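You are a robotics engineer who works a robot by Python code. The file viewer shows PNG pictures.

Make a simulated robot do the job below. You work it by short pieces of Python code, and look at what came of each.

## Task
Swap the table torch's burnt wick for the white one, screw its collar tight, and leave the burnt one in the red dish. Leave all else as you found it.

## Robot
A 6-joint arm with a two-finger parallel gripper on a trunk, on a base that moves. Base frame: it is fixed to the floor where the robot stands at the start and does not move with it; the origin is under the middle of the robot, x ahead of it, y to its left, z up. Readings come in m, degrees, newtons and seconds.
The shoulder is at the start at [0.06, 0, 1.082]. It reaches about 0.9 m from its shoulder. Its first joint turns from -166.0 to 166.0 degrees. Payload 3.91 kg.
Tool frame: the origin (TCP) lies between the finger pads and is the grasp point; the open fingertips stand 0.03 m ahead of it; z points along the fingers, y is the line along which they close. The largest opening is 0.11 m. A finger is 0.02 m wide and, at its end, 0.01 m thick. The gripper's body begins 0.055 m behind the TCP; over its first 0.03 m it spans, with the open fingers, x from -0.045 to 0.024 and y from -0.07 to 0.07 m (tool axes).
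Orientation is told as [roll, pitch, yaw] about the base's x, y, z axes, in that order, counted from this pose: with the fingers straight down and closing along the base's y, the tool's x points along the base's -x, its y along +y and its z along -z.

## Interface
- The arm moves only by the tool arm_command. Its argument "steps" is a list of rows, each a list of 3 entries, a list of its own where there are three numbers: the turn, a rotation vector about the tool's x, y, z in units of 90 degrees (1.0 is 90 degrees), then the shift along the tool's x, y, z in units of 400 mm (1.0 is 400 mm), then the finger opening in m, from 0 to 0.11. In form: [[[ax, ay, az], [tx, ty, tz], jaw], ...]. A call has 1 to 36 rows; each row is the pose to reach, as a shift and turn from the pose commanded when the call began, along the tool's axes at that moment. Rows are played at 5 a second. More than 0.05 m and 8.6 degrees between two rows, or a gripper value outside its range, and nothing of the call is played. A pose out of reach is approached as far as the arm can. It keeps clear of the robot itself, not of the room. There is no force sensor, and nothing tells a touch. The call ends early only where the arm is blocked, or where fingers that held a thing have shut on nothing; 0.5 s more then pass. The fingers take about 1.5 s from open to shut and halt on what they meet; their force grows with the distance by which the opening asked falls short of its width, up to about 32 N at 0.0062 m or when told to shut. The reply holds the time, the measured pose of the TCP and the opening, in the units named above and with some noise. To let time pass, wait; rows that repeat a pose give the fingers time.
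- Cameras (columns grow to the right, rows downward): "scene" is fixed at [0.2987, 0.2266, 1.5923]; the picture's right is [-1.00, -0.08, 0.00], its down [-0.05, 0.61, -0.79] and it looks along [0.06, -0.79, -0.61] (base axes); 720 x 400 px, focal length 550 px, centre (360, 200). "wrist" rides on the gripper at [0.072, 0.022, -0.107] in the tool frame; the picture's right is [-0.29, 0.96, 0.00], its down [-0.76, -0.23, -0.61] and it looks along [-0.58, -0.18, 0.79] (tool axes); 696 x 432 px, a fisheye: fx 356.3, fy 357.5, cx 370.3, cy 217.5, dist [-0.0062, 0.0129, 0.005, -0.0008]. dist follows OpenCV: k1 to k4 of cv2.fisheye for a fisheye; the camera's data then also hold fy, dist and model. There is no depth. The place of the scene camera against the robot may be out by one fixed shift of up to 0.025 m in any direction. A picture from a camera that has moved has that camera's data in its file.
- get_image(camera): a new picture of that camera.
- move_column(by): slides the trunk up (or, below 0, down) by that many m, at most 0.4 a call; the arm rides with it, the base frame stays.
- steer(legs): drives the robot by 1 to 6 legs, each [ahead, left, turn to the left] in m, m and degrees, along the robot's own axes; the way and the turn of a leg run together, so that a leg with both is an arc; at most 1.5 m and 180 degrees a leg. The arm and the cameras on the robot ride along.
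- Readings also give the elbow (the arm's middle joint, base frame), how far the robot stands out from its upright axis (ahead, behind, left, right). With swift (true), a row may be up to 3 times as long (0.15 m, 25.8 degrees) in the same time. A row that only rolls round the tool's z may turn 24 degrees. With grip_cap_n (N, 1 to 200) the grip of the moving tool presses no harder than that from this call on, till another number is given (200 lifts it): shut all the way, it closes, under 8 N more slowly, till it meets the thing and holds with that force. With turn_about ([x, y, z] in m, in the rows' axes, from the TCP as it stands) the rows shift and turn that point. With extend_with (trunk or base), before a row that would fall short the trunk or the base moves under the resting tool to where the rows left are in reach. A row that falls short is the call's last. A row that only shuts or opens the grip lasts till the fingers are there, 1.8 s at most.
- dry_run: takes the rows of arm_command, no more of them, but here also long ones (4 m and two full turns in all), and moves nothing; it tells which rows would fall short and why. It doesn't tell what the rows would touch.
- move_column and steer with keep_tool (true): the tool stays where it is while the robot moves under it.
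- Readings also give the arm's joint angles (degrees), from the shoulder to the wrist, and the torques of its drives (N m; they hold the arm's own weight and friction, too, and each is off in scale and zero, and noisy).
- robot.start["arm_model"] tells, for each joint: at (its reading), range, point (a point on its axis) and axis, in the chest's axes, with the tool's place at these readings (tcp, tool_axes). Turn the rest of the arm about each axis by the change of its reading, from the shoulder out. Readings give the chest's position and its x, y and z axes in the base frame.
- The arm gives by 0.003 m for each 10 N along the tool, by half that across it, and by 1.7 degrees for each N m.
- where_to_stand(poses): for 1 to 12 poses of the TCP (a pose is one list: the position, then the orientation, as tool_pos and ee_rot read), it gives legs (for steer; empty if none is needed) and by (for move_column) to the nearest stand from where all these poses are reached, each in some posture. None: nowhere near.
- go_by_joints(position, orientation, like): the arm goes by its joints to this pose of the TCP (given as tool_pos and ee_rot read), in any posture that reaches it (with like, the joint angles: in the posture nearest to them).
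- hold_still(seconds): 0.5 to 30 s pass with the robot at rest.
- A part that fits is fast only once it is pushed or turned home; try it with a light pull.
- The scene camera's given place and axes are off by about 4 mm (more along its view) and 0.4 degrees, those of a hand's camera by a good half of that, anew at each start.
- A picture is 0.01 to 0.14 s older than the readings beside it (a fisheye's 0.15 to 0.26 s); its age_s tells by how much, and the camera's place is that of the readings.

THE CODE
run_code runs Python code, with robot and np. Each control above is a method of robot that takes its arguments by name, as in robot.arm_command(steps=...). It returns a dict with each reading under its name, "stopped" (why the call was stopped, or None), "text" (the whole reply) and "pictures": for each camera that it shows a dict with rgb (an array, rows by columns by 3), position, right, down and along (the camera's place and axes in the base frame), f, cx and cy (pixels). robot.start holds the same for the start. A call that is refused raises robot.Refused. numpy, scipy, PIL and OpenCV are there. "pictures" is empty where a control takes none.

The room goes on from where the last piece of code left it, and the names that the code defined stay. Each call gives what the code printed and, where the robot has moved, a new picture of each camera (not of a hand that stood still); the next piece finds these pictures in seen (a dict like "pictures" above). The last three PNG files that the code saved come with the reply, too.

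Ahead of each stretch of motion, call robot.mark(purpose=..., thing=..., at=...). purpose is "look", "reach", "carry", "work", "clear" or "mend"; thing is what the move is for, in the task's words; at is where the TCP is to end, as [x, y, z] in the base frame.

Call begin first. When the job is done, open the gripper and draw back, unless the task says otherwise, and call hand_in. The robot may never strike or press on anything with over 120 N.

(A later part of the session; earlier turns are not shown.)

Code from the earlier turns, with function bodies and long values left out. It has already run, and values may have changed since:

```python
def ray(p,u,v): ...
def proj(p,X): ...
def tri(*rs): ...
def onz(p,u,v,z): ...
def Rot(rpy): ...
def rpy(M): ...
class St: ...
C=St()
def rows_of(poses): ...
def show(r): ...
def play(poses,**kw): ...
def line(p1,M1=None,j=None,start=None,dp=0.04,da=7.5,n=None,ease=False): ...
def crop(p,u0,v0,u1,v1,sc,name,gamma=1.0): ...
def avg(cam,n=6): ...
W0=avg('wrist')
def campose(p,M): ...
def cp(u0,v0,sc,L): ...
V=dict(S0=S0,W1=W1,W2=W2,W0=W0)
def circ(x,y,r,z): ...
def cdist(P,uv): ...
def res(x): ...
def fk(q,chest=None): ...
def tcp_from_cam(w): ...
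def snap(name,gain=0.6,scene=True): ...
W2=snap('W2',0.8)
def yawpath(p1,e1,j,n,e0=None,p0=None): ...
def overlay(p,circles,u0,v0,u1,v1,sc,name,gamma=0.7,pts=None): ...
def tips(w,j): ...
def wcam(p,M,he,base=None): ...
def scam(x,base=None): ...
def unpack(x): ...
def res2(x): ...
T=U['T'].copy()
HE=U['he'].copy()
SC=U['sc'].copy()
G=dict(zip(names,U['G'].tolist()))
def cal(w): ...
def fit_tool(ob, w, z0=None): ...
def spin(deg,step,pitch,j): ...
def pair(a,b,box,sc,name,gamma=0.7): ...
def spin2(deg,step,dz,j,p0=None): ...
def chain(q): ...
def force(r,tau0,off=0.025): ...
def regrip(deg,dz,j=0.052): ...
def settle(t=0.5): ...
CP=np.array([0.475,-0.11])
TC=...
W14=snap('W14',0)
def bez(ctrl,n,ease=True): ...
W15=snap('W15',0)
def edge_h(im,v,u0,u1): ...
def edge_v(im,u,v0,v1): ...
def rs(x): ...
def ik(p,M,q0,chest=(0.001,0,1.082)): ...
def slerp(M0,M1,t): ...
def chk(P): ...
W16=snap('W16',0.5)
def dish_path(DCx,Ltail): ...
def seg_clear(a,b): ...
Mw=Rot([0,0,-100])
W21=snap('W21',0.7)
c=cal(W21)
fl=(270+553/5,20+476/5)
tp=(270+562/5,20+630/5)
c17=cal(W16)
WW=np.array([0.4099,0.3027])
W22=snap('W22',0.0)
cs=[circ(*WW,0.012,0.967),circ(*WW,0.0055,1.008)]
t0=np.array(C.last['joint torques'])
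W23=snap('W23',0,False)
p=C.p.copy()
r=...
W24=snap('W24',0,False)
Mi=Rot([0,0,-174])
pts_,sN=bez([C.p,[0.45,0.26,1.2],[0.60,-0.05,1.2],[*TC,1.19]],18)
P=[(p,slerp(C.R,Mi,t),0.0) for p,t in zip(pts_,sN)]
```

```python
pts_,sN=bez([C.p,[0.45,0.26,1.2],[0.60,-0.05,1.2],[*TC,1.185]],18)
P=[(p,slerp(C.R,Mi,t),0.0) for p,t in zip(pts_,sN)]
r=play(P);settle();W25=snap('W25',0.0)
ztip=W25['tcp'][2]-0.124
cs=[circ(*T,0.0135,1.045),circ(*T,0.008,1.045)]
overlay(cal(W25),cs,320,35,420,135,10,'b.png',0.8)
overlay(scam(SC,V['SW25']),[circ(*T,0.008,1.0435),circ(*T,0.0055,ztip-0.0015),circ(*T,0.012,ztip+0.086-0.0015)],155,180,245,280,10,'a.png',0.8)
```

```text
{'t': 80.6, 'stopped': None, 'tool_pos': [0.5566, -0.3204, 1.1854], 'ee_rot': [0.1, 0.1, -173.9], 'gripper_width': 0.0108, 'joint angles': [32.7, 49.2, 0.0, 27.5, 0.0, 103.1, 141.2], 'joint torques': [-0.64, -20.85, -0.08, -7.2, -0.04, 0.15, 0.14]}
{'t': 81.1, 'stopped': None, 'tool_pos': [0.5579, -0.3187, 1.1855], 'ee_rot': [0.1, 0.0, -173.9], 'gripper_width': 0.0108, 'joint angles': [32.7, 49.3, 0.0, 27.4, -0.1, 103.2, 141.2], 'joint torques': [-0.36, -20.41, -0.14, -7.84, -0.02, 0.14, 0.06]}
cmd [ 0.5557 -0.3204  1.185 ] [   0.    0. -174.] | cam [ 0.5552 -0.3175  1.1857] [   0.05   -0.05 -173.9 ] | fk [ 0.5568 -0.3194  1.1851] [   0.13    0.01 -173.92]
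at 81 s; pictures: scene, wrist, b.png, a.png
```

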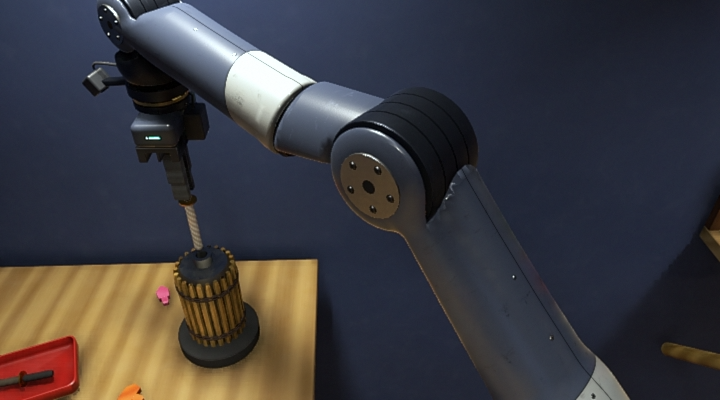

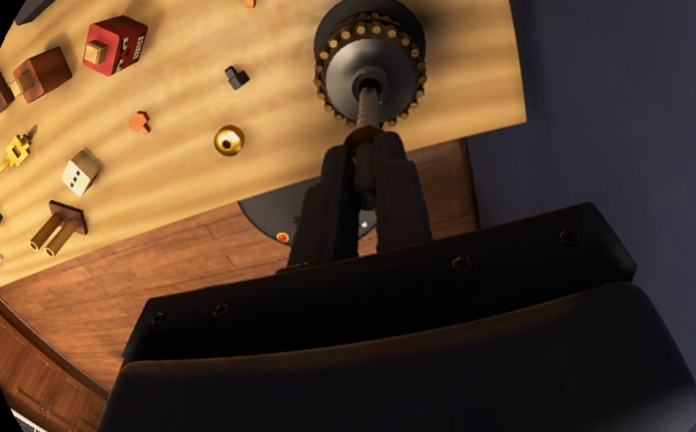

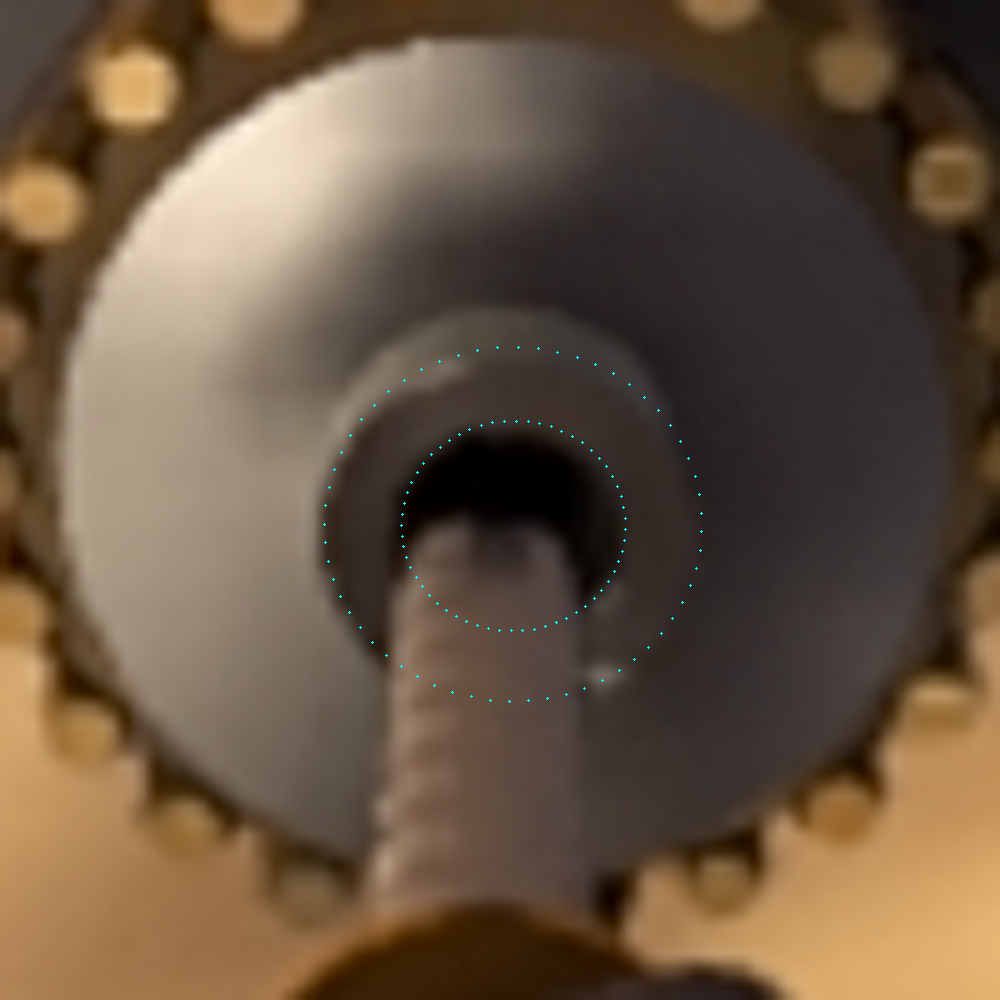

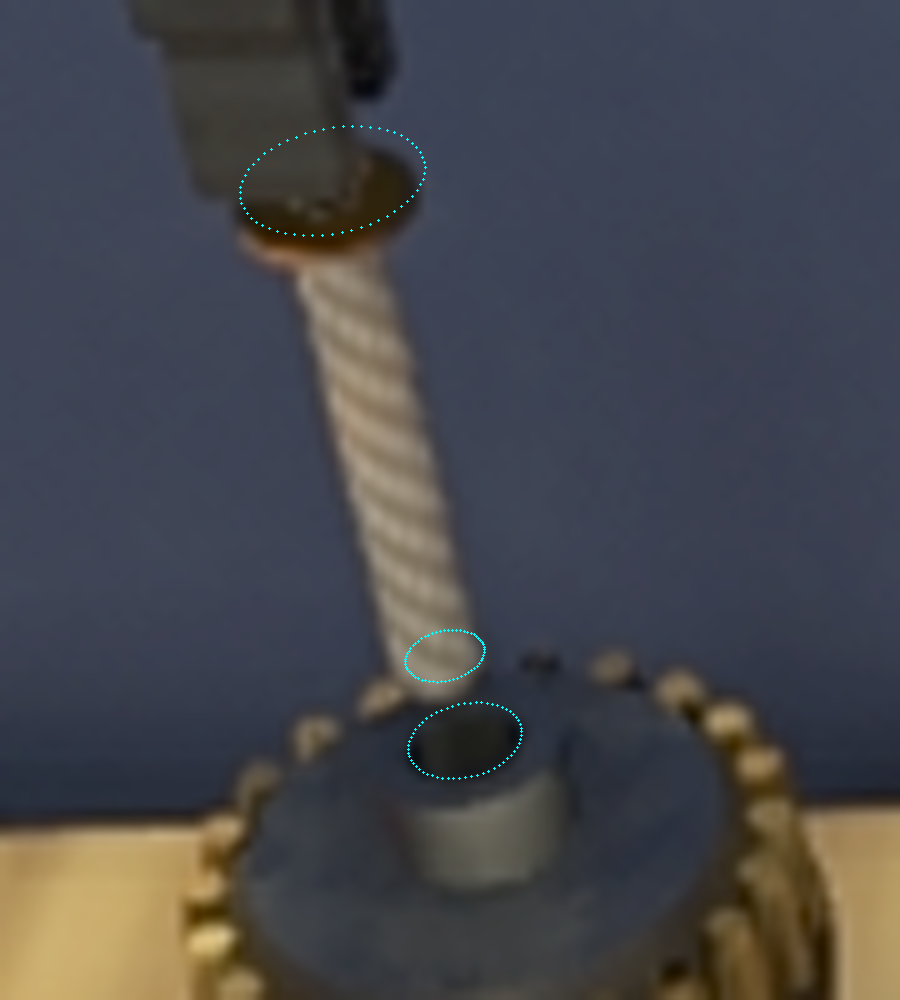

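```python
def lat(cam,uv_obj,uv_ref,zref):
    # constraint on xy offset of a vertical axis seen at uv_obj, against one seen at uv_ref (height zref)
    o,d=ray(cam,*uv_obj);X=onz(cam,*uv_ref,zref);n=np.array([-d[1],d[0]]);n/=np.linalg.norm(n)
    return n,n@(o[:2]-X[:2])
n1,b1=lat(scam(SC),(155+43.0,180+65),(155+46.4,180+74.0),1.0435)
n2,b2=lat(cal(W25),(320+48.7,35+60),(320+51.0,35+53.2),1.045)
off=np.linalg.solve([n1,n2],[b1,b2]);print(n1,b1,n2,b2,off)
t0=np.array(C.last['joint torques'])
if np.linalg.norm(off)<0.004:
    xy=C.p[:2]-off*0.85
    r=play([(np.array([*xy,1.180]),C.R,0.0),(np.array([*xy,1.174]),C.R,0.0)]);settle();print(force(C.last,t0).round(1))
    W26=snap('W26',0.0)
    ztip=W26['tcp'][2]-0.124
    overlay(cal(W26),cs,320,35,420,135,10,'b.png',0.8)
    overlay(scam(SC,V['SW26']),[circ(*T,0.008,1.0435),circ(*T,0.0055,ztip+0.01),circ(*T,0.012,ztip+0.086-0.0015)],155,180,245,280,10,'a.png',0.8)
```

```text
[0.8984 0.4391] 0.0016988811862167945 [-0.1831 -0.9831] -0.0016733697884103477 [0.0012 0.0015]
{'t': 82.0, 'stopped': None, 'tool_pos': [0.5567, -0.3208, 1.1757], 'ee_rot': [0.0, 0.2, -173.9], 'gripper_width': 0.0108, 'joint angles': [32.9, 48.9, 0.0, 30.0, 0.2, 100.9, 141.0], 'joint torques': [-0.33, -20.65, -0.09, -7.34, -0.03, 0.0, 0.07]}
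{'t': 82.5, 'stopped': None, 'tool_pos': [0.5567, -0.3212, 1.176], 'ee_rot': [0.0, 0.1, -173.9], 'gripper_width': 0.0108, 'joint angles': [32.9, 49.0, 0.0, 29.7, 0.2, 101.3, 141.0], 'joint torques': [-0.44, -20.38, -0.16, -7.61, 0.02, 0.16, 0.08]}
[ 0.  -0.2  0.4]
cmd [ 0.5547 -0.3217  1.174 ] [   0.    0. -174.] | cam [ 0.5545 -0.3197  1.1759] [  -0.19    0.13 -173.89] | fk [ 0.5561 -0.3202  1.1748] [  -0.16    0.11 -173.86]
at 82 s; pictures: scene, wrist, b.png, a.png
```

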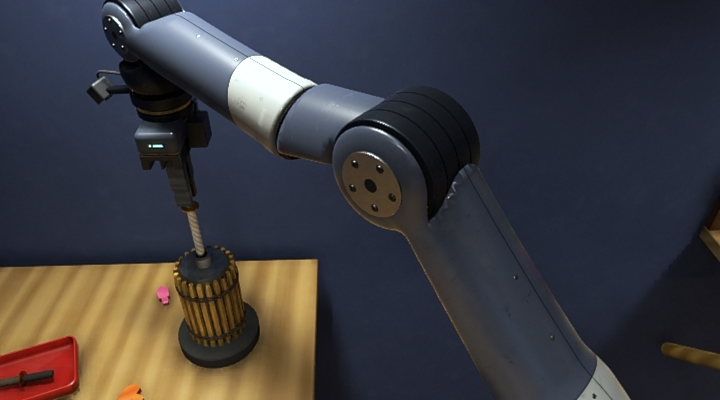

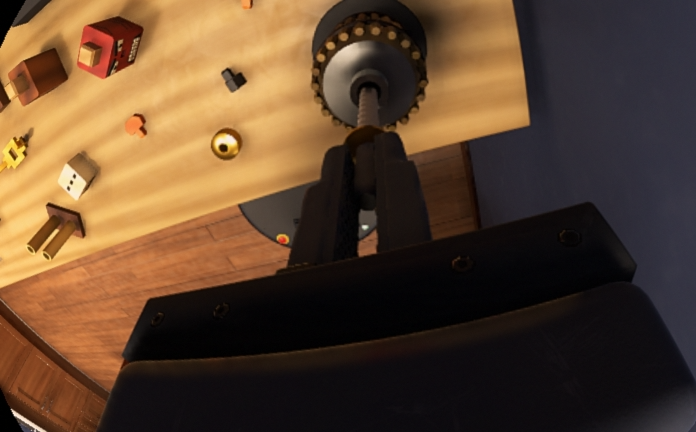

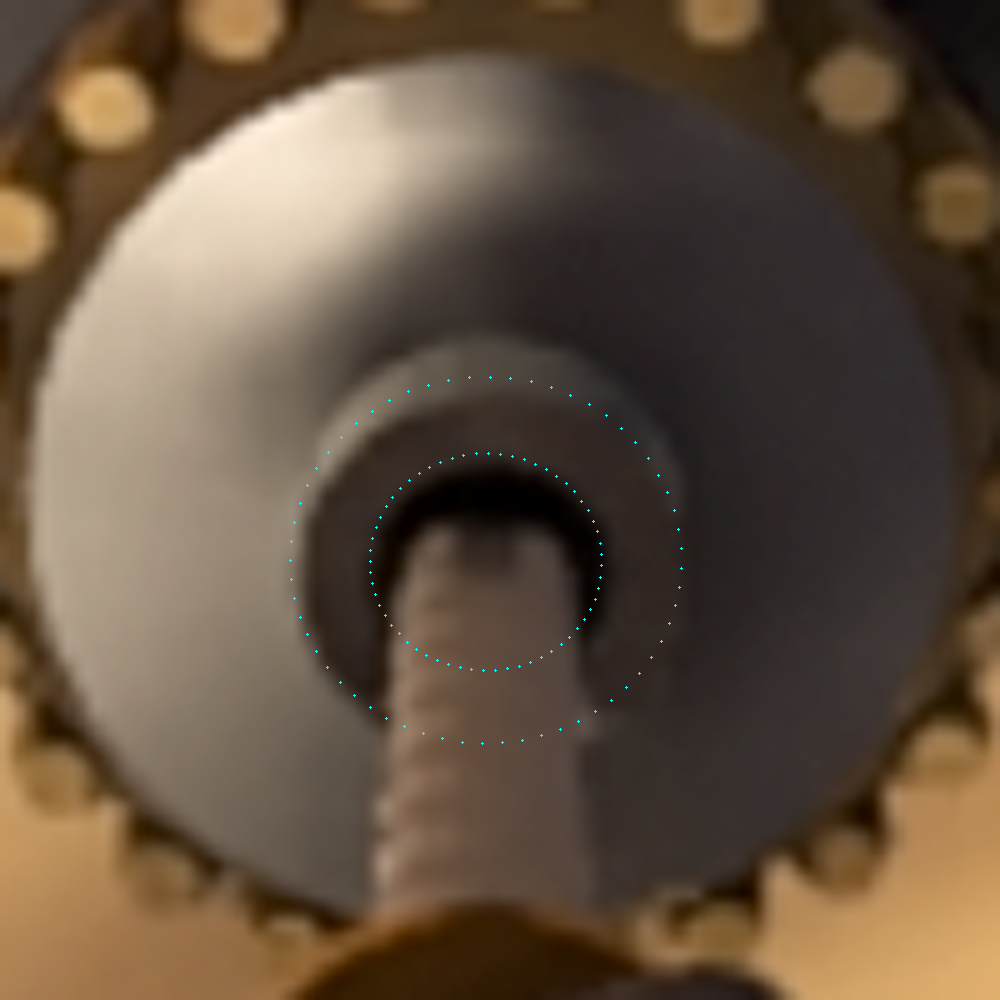

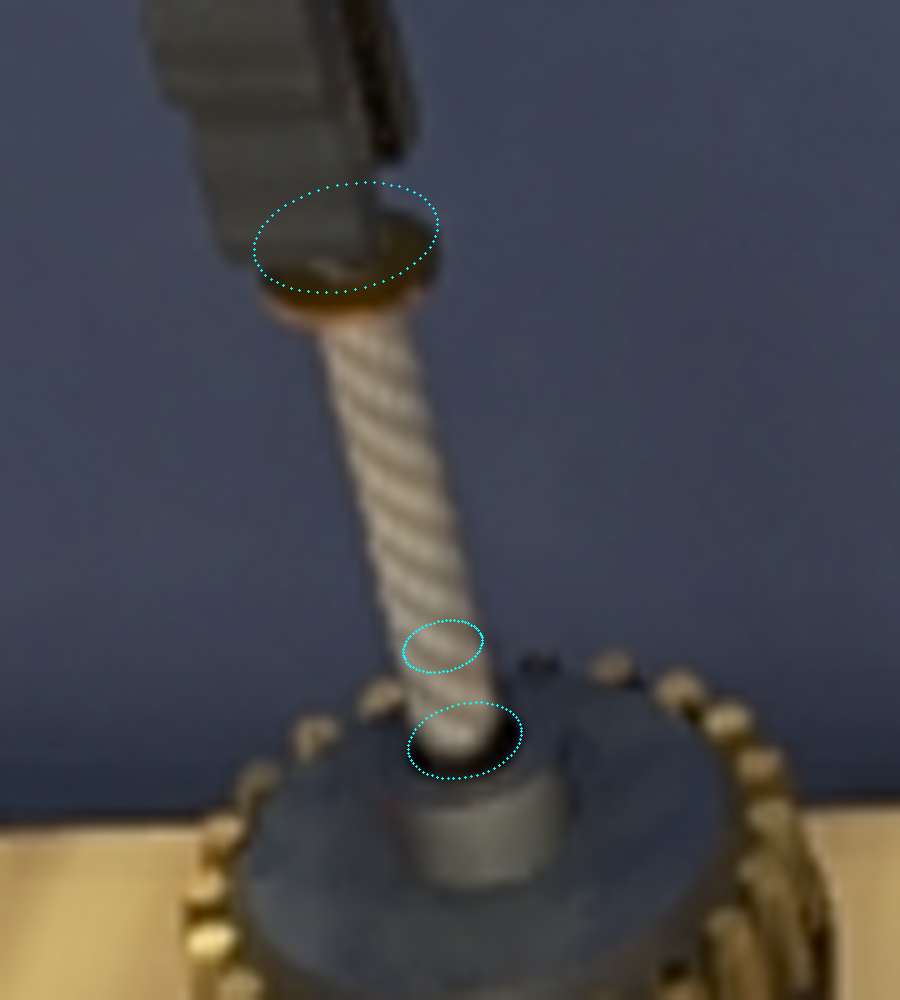

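```python
t0=np.array([-0.2,-20.6,-0.15,-7.35,0,0.08,0.08])
xy=C.p[:2]+[-0.0002,0]
r=play([(np.array([*xy,z]),C.R,0.0) for z in (1.169,1.163,1.158)]);F=force(r,t0,0.1);print(F.round(1))
if F[2]<4:
    xy2=xy+[0.0003,0.0004]
    r=play([(np.array([*xy2,z]),C.R,0.0) for z in (1.146,1.13,1.114,1.10,1.091,1.086)]);F=force(r,t0);print(F.round(1))
    for z in (1.084,1.0825,1.081):
        if F[2]>2.2: break
        r=play([(np.array([*xy2,z]),C.R,0.0)]);F=force(r,t0);print(z,F.round(1))
W27=snap('W27',0.0)
crop(W27,280,60,460,240,5,'b.png',0.6)
crop(V['SW27'],155,200,245,300,10,'a.png',0.7)
```

```text
{'t': 84.0, 'stopped': None, 'tool_pos': [0.5574, -0.3197, 1.159], 'ee_rot': [0.2, 0.2, -174.0], 'gripper_width': 0.0108, 'joint angles': [32.8, 48.3, 0.0, 33.5, 0.0, 97.9, 141.1], 'joint torques': [0.3, -19.96, -0.12, -7.38, 0.09, 0.04, 0.07]}
[-0.3 -0.1  0.4]
{'t': 85.8, 'stopped': None, 'tool_pos': [0.5564, -0.3186, 1.0882], 'ee_rot': [0.1, 0.0, -173.8], 'gripper_width': 0.0108, 'joint angles': [32.8, 49.4, 0.0, 43.8, 0.0, 86.8, 141.1], 'joint torques': [0.45, -19.91, -0.19, -6.47, -0.08, 0.02, 0.03]}
[0.1 0.4 2.2]
cmd [ 0.5548 -0.3213  1.086 ] [   0.    0. -174.] | cam [ 0.5558 -0.3187  1.0877] [  -0.01   -0.19 -173.99] | fk [ 0.5563 -0.3198  1.0879] [  -0.01   -0.01 -173.9 ]
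at 86 s; pictures: scene, wrist, b.png, a.png
```

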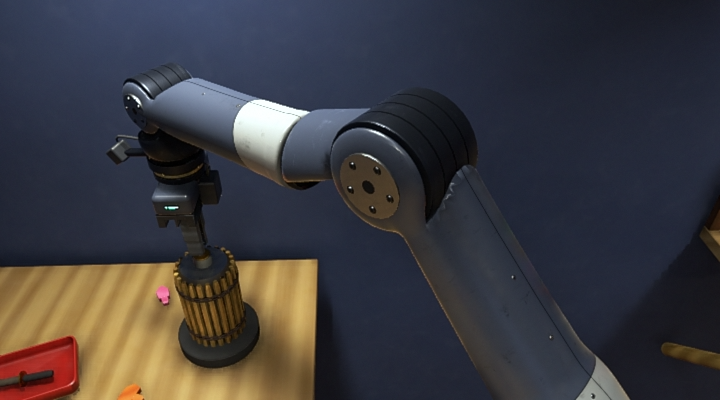

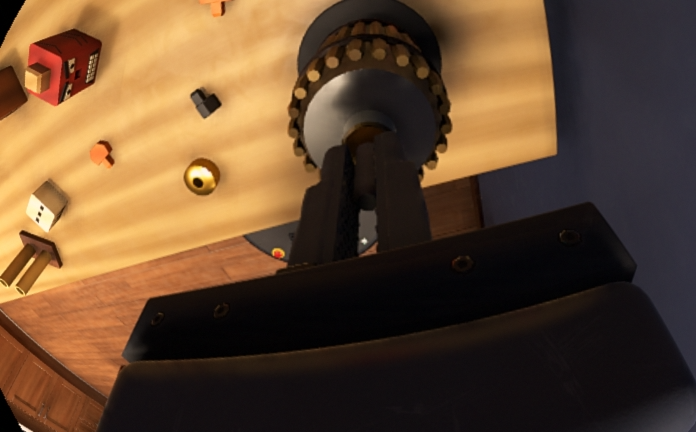

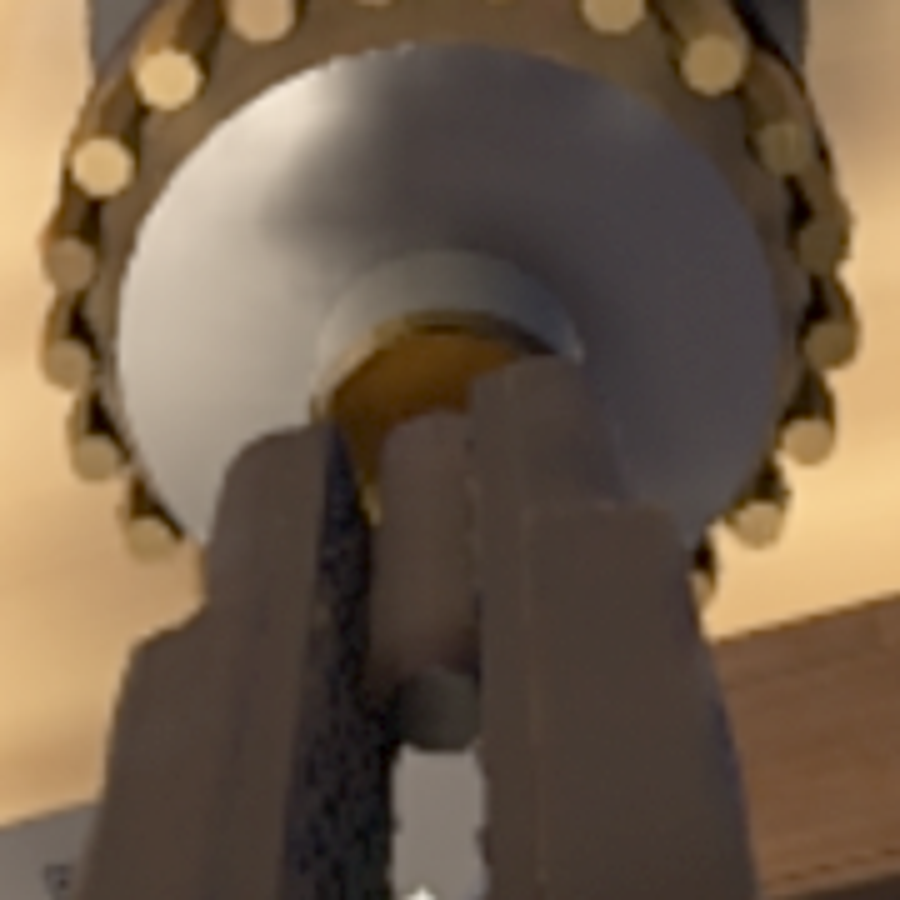

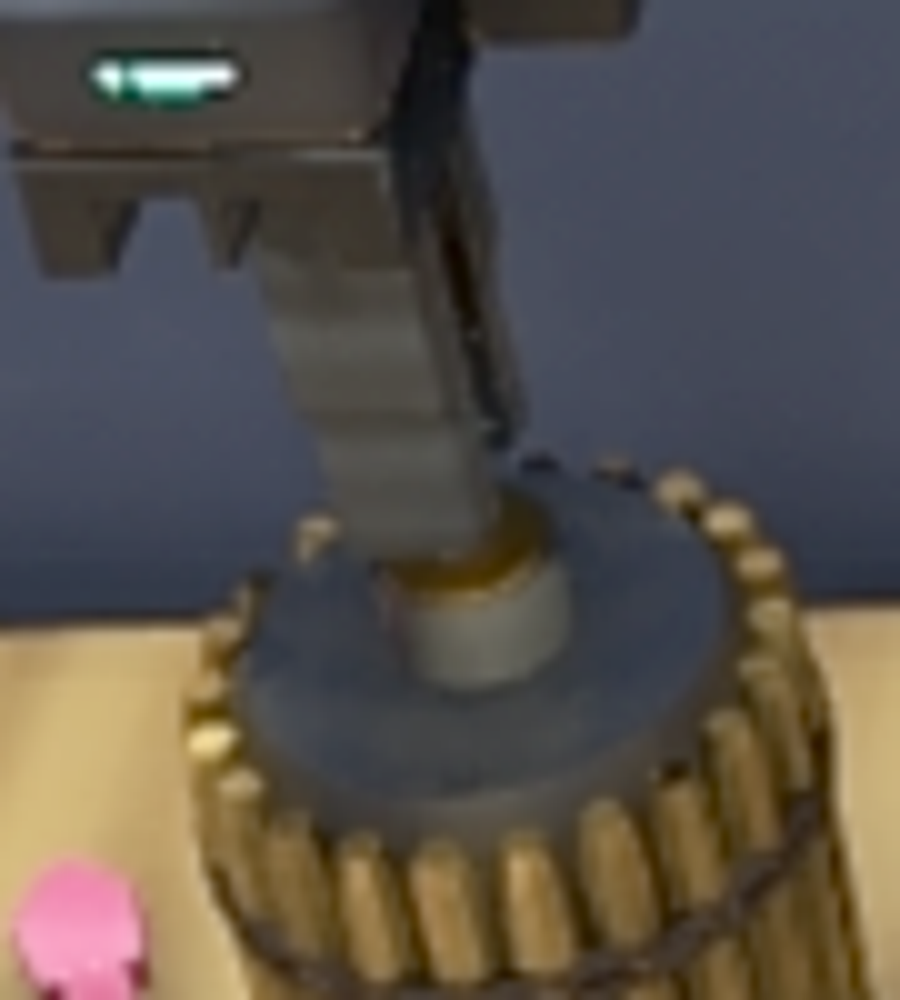

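```python
xy=C.p[:2]+[0.0003,-0.0011]
for z in (1.0842,1.0825,1.081):
    r=play([(np.array([*xy,z]),C.R,0.0)]);F=force(r,t0);print(z,F.round(1))
    if F[2]>3.2: break
settle();print(force(C.last,t0).round(1))
W28=snap('W28',0.0)
crop(W28,280,60,460,240,5,'b.png',0.6)
pair(V['SW15'],V['SW28'],(175,220,235,290),11,'a.png',0.6)
```

```text
{'t': 86.6, 'stopped': None, 'tool_pos': [0.5563, -0.3189, 1.0882], 'ee_rot': [-0.1, -0.1, -173.9], 'gripper_width': 0.0108, 'joint angles': [32.9, 49.5, 0.0, 43.6, 0.1, 87.0, 141.1], 'joint torques': [1.06, -16.75, -0.28, -5.78, -0.56, -0.2, 0.12]}
1.0842 [0.2 2.7 6. ]
{'t': 87.1, 'stopped': None, 'tool_pos': [0.5563, -0.319, 1.0882], 'ee_rot': [-0.1, 0.0, -173.9], 'gripper_width': 0.0108, 'joint angles': [32.9, 49.5, 0.0, 43.6, 0.1, 87.0, 141.0], 'joint torques': [1.0, -17.23, -0.12, -5.99, -0.48, -0.2, 0.11]}
[0.1 2.4 5.3]
cmd [ 0.5551 -0.3224  1.0842] [   0.    0. -174.] | cam [ 0.5549 -0.3186  1.0876] [  -0.12   -0.1  -173.93] | fk [ 0.5559 -0.3202  1.088 ] [  -0.15   -0.03 -173.91]
at 87 s; pictures: scene, wrist, b.png, a.png
```

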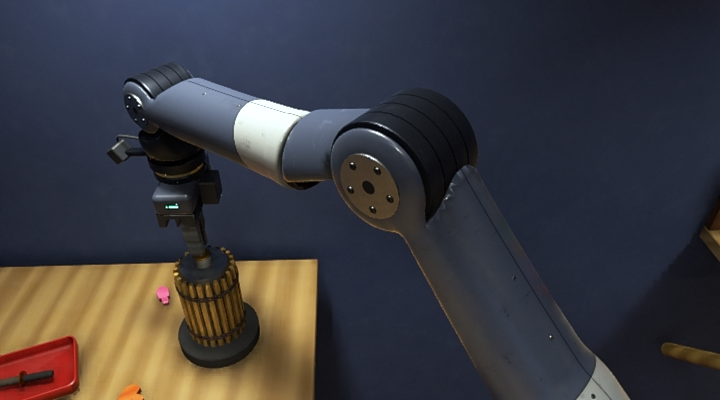

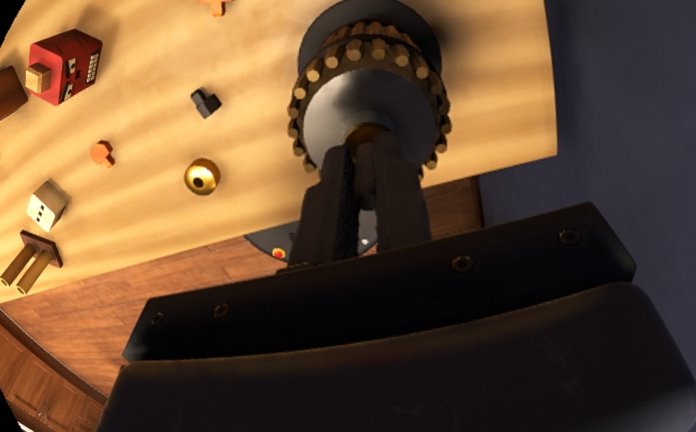

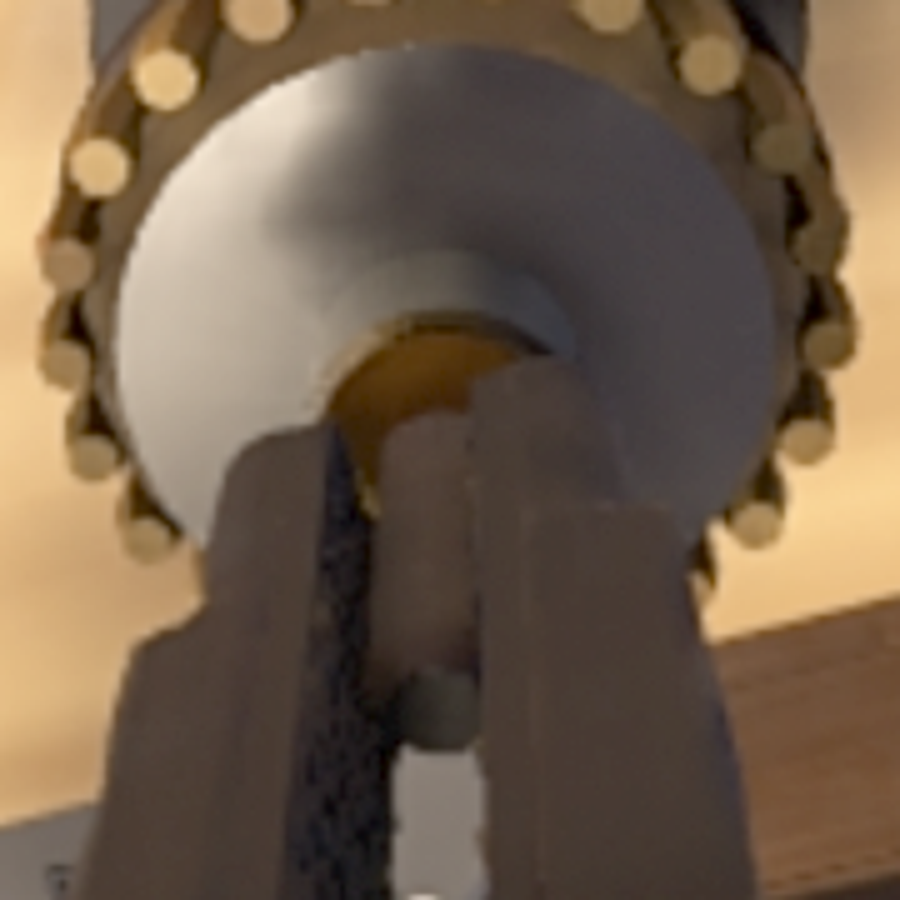

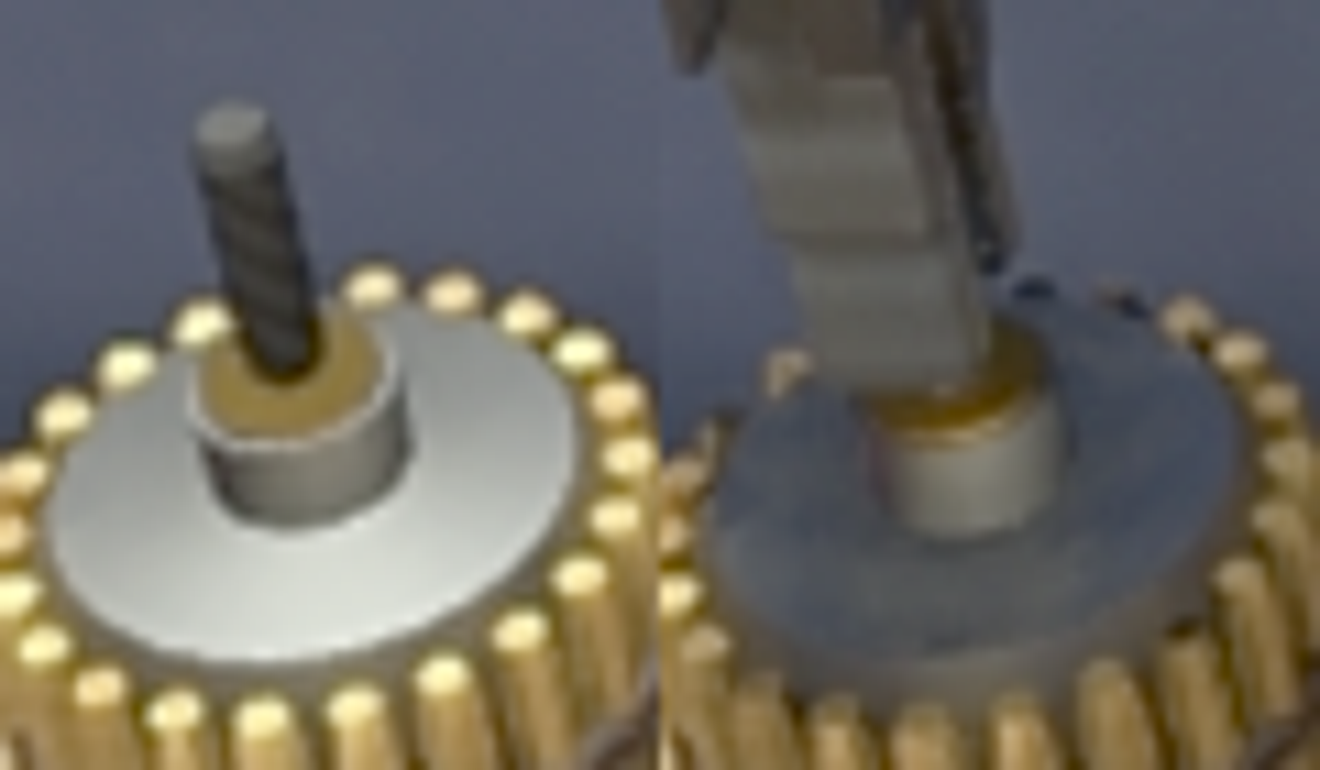

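```python
robot.mark(purpose="clear",thing="white wick",at=[*TC,1.14])
p=np.array([C.p[0],C.p[1]+0.0002,1.087])
r=play([(p,C.R,0.0),(p,C.R,0.034),(p+[0,0,0.012],C.R,0.05),(p+[0,0,0.04],C.R,0.058)])
pts_,sN=bez([C.p,[0.553,-0.31,1.19],[0.49,-0.15,1.16],[*CP,1.08],[*CP,0.925]],23)
tt=np.linspace(0,1,24)[1:]
P=[(p,Rot([0,0,-174+184*t]),0.058) for p,t in zip(pts_,tt)];chk(P)
robot.mark(purpose="reach",thing="torch's collar",at=[*CP,0.892])
r=play(P,grip_cap_n=200);settle();W29=snap('W29',0.7)
dzc=0.858-1.0322
csC=[circ(*CP,G[k][0],G[k][1]+0.0015+dzc) for k in ('cb','ct','hole')]
overlay(cal(W29),csC,300,70,440,210,7,'b.png',0.8)
pair(V['SW15'],V['SW29'],(175,220,235,290),11,'a.png',0.8)
```

```text
{'t': 88.8, 'stopped': None, 'tool_pos': [0.5585, -0.3221, 1.13], 'ee_rot': [-0.2, 0.1, -173.9], 'gripper_width': 0.058, 'joint angles': [32.9, 48.9, 0.0, 37.6, 0.2, 93.5, 141.0], 'joint torques': [0.07, -20.33, -0.4, -7.7, 0.06, 0.15, 0.06]}
max step 0.0185 8.0 23 would fall short: row 23 (row 23: joint 6 at its end (1 is at the shoulder); short by 0.003 m and 162.0 degrees; another posture of the arm reaches the last pose; with extend_with the robot looks for a place from which the rows are in reach)
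{'t': 93.9, 'stopped': None, 'tool_pos': [0.4777, -0.1091, 0.9245], 'ee_rot': [0.0, 0.0, 10.1], 'gripper_width': 0.058, 'joint angles': [14.7, 39.2, 0.0, 94.2, 0.1, 46.5, -24.9], 'joint torques': [-0.18, -15.32, -0.1, -4.83, 0.01, 0.17, 0.14]}
{'t': 94.4, 'stopped': None, 'tool_pos': [0.4776, -0.1091, 0.9246], 'ee_rot': [0.0, 0.0, 10.0], 'gripper_width': 0.058, 'joint angles': [14.7, 39.2, 0.0, 94.2, 0.1, 46.5, -24.8], 'joint torques': [-0.17, -15.95, -0.12, -4.73, 0.02, 0.16, 0.09]}
cmd [ 0.475 -0.11   0.925] [ 0.  0. 10.] | cam [ 0.4769 -0.1098  0.9262] [ 0.04 -0.11 10.01] | fk [ 0.4779 -0.1094  0.9263] [ 0.03 -0.11 10.03]
at 94 s; pictures: scene, wrist, b.png, a.png
```

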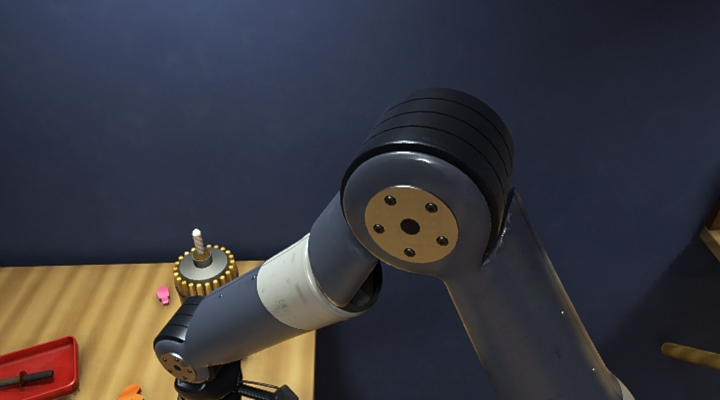

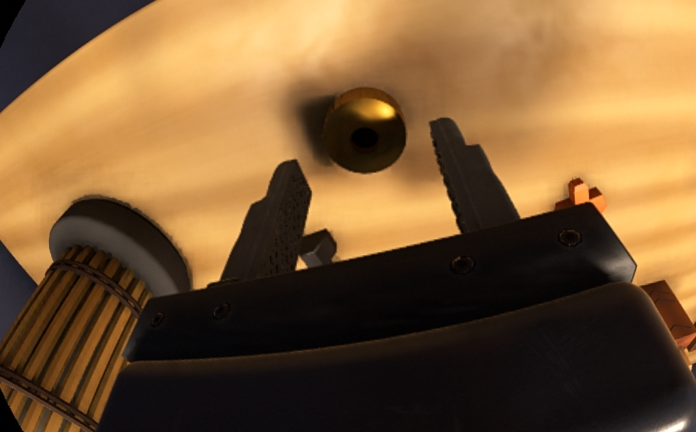

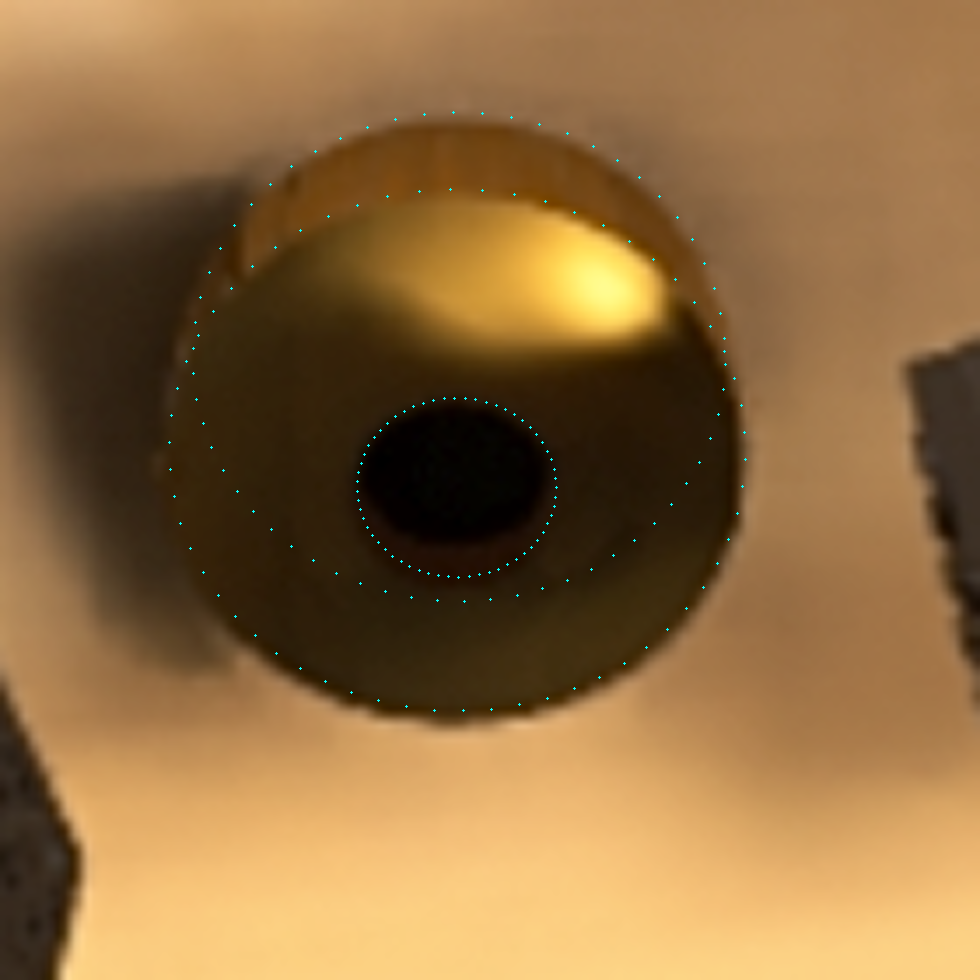

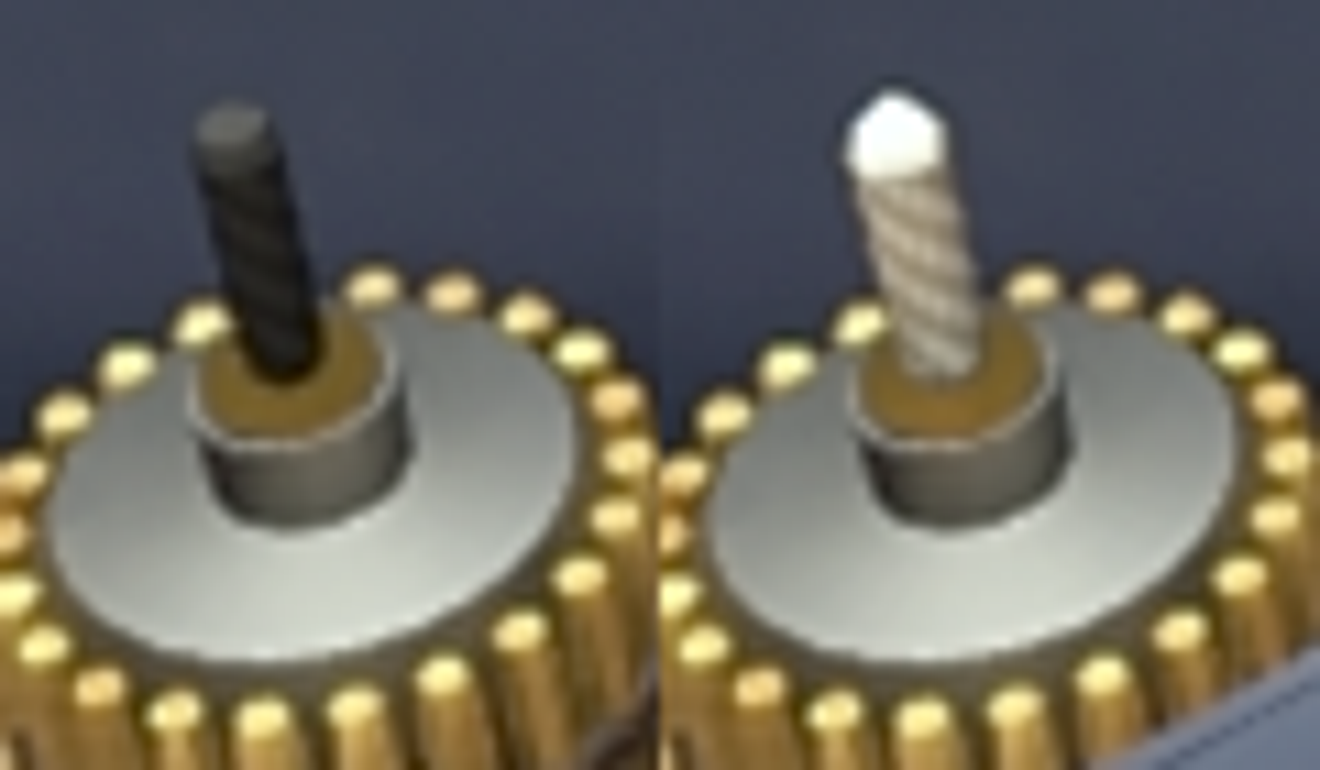

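```python
Mc=Rot([0,0,10]);xy=np.array([0.4752,-0.1104])
r=play([(np.array([*xy,z]),Mc,0.052) for z in (0.912,0.899,0.8922)]);settle();W30=snap('W30',0)
c0=wcam(np.zeros(3),Rot([0,0,0]),HE)
def tool_ov(w,name,dz=0.0337):
    c=dict(c0);c['rgb']=w['rgb']
    overlay(c,[circ(0,0,G[k][0],G[k][1]-G['cb'][1]-dz) for k in ('cb','ct','hole')],300,100,440,230,7,name,0.7)
tool_ov(W30,'a.png');tool_ov(W15,'b.png')
```

```text
{'t': 95.5, 'stopped': None, 'tool_pos': [0.4749, -0.1091, 0.8924], 'ee_rot': [0.1, 0.1, 10.0], 'gripper_width': 0.052, 'joint angles': [14.9, 43.2, 0.0, 95.0, 0.1, 41.8, -25.0], 'joint torques': [-0.11, -16.44, -0.26, -4.07, 0.01, 0.11, 0.08]}
{'t': 96.0, 'stopped': None, 'tool_pos': [0.475, -0.1091, 0.8927], 'ee_rot': [0.0, 0.1, 10.0], 'gripper_width': 0.052, 'joint angles': [14.9, 43.2, 0.0, 95.0, 0.1, 41.8, -25.0], 'joint torques': [-0.34, -16.27, -0.11, -4.08, 0.02, 0.17, 0.09]}
cmd [ 0.4752 -0.1104  0.8922] [ 0.  0. 10.] | cam [ 0.475  -0.11    0.8928] [ 0.05 -0.04  9.95] | fk [ 0.4759 -0.1104  0.8933] [ 0.07 -0.02 10.03]
at 96 s; pictures: scene, wrist, a.png, b.png
```

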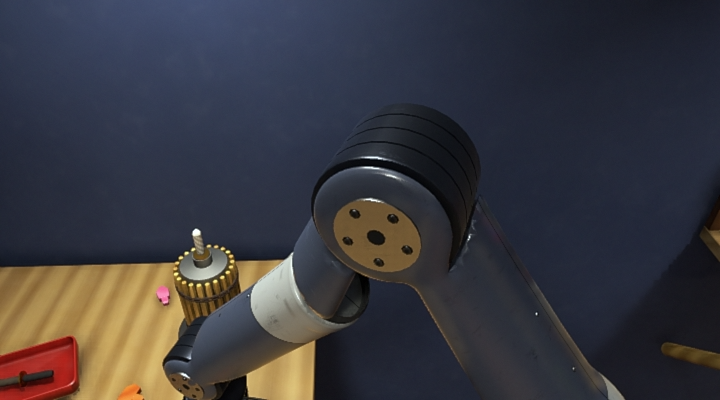

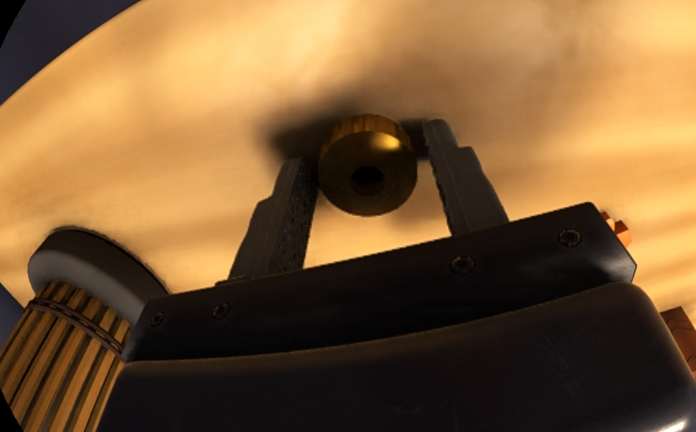

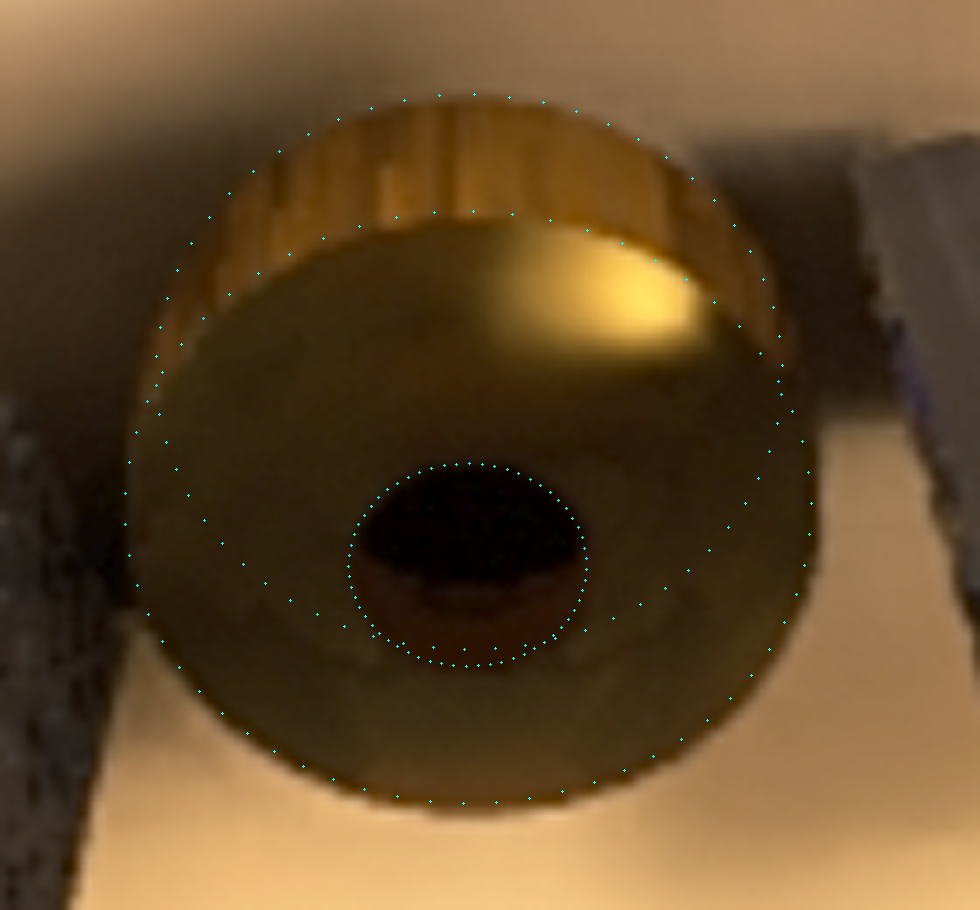

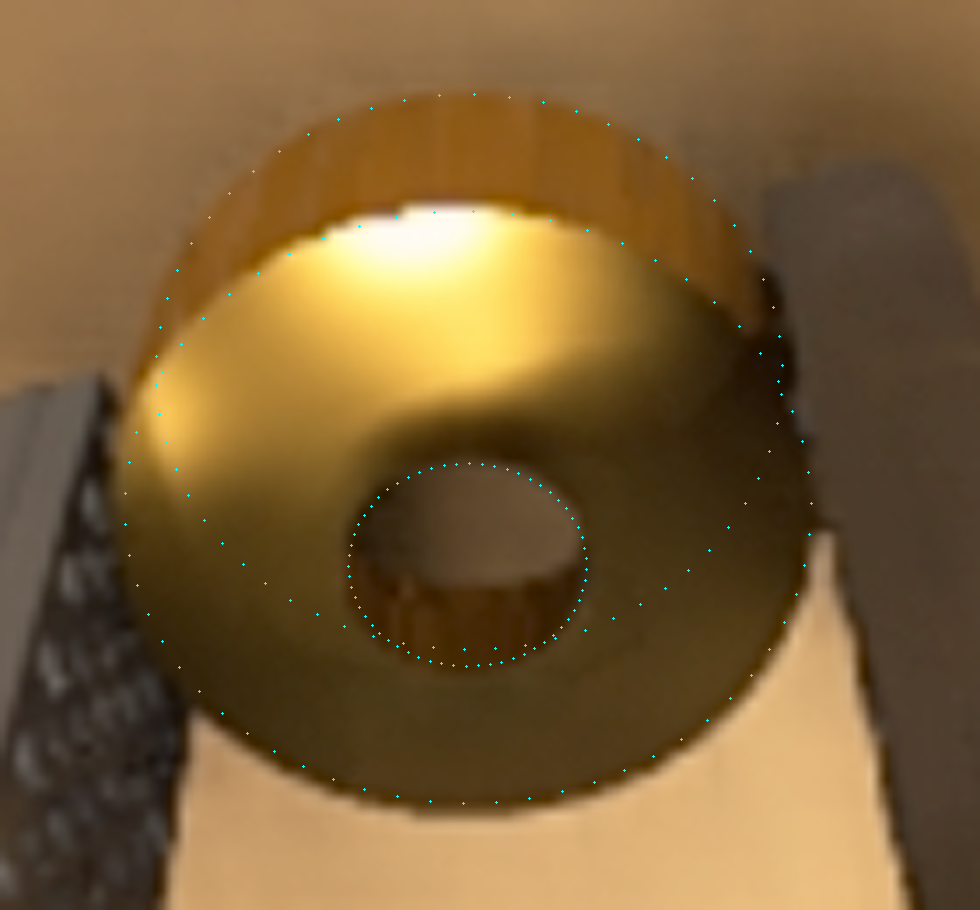

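```python
r=play([(C.p,C.R,0.0)])
robot.mark(purpose="carry",thing="torch's collar",at=[*TC,1.071])
pts_,sN=bez([C.p,[*CP,1.10],[0.49,-0.15,1.18],[0.548,-0.30,1.175],[*TC,1.134]],13)
P=[(p,C.R,0.0) for p in pts_];chk(P);print(pts_)
if 0.036<r['gripper_width']<0.043:
    r=play(P);settle();W31=snap('W31',0)
    pair(V['SW14'],V['SW31'],(160,190,240,290),8,'a.png',0.7)
    pair(W14,W31,(290,20,450,230),4,'b.png',0.7)
```

```text
{'t': 96.8, 'stopped': None, 'tool_pos': [0.4751, -0.1089, 0.8922], 'ee_rot': [0.1, 0.1, 10.0], 'gripper_width': 0.0394, 'joint angles': [14.9, 43.3, 0.0, 94.9, 0.0, 41.9, -24.9], 'joint torques': [-0.38, -16.56, -0.07, -4.31, 0.02, 0.12, 0.07]}
max step 0.0375 0.0 13 every row is in reach
[[ 0.4752 -0.1105  0.9091]
 [ 0.4755 -0.1113  0.9409]
 [ 0.4765 -0.1138  0.9782]
 [ 0.4784 -0.1188  1.0153]
 [ 0.4816 -0.1273  1.0516]
 [ 0.4868 -0.141   1.0861]
 [ 0.4946 -0.1613  1.1164]
 [ 0.505  -0.1885  1.1397]
 [ 0.5174 -0.2208  1.1538]
 [ 0.5307 -0.2554  1.1587]
 [ 0.544  -0.29    1.1543]
 [ 0.5526 -0.3122  1.1436]
 [ 0.5557 -0.3204  1.134 ]]
{'t': 99.8, 'stopped': None, 'tool_pos': [0.5545, -0.3203, 1.1348], 'ee_rot': [0.2, 0.1, 10.0], 'gripper_width': 0.0394, 'joint angles': [32.9, 48.4, 0.0, 37.5, 0.0, 94.1, -42.8], 'joint torques': [-0.53, -21.12, -0.39, -7.22, -0.01, 0.02, 0.09]}
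{'t': 100.3, 'stopped': None, 'tool_pos': [0.5545, -0.3199, 1.1351], 'ee_rot': [0.2, 0.1, 10.0], 'gripper_width': 0.0394, 'joint angles': [32.8, 48.4, 0.0, 37.6, 0.0, 94.1, -42.8], 'joint torques': [-0.35, -21.31, -0.16, -7.64, 0.02, 0.11, 0.08]}
cmd [ 0.5557 -0.3204  1.134 ] [ 0.  0. 10.] | cam [ 0.5554 -0.32    1.1364] [0.03 0.06 9.98] | fk [ 0.556  -0.3203  1.1346] [ 0.08  0.08 10.  ]
at 100 s; pictures: scene, wrist, a.png, b.png
```

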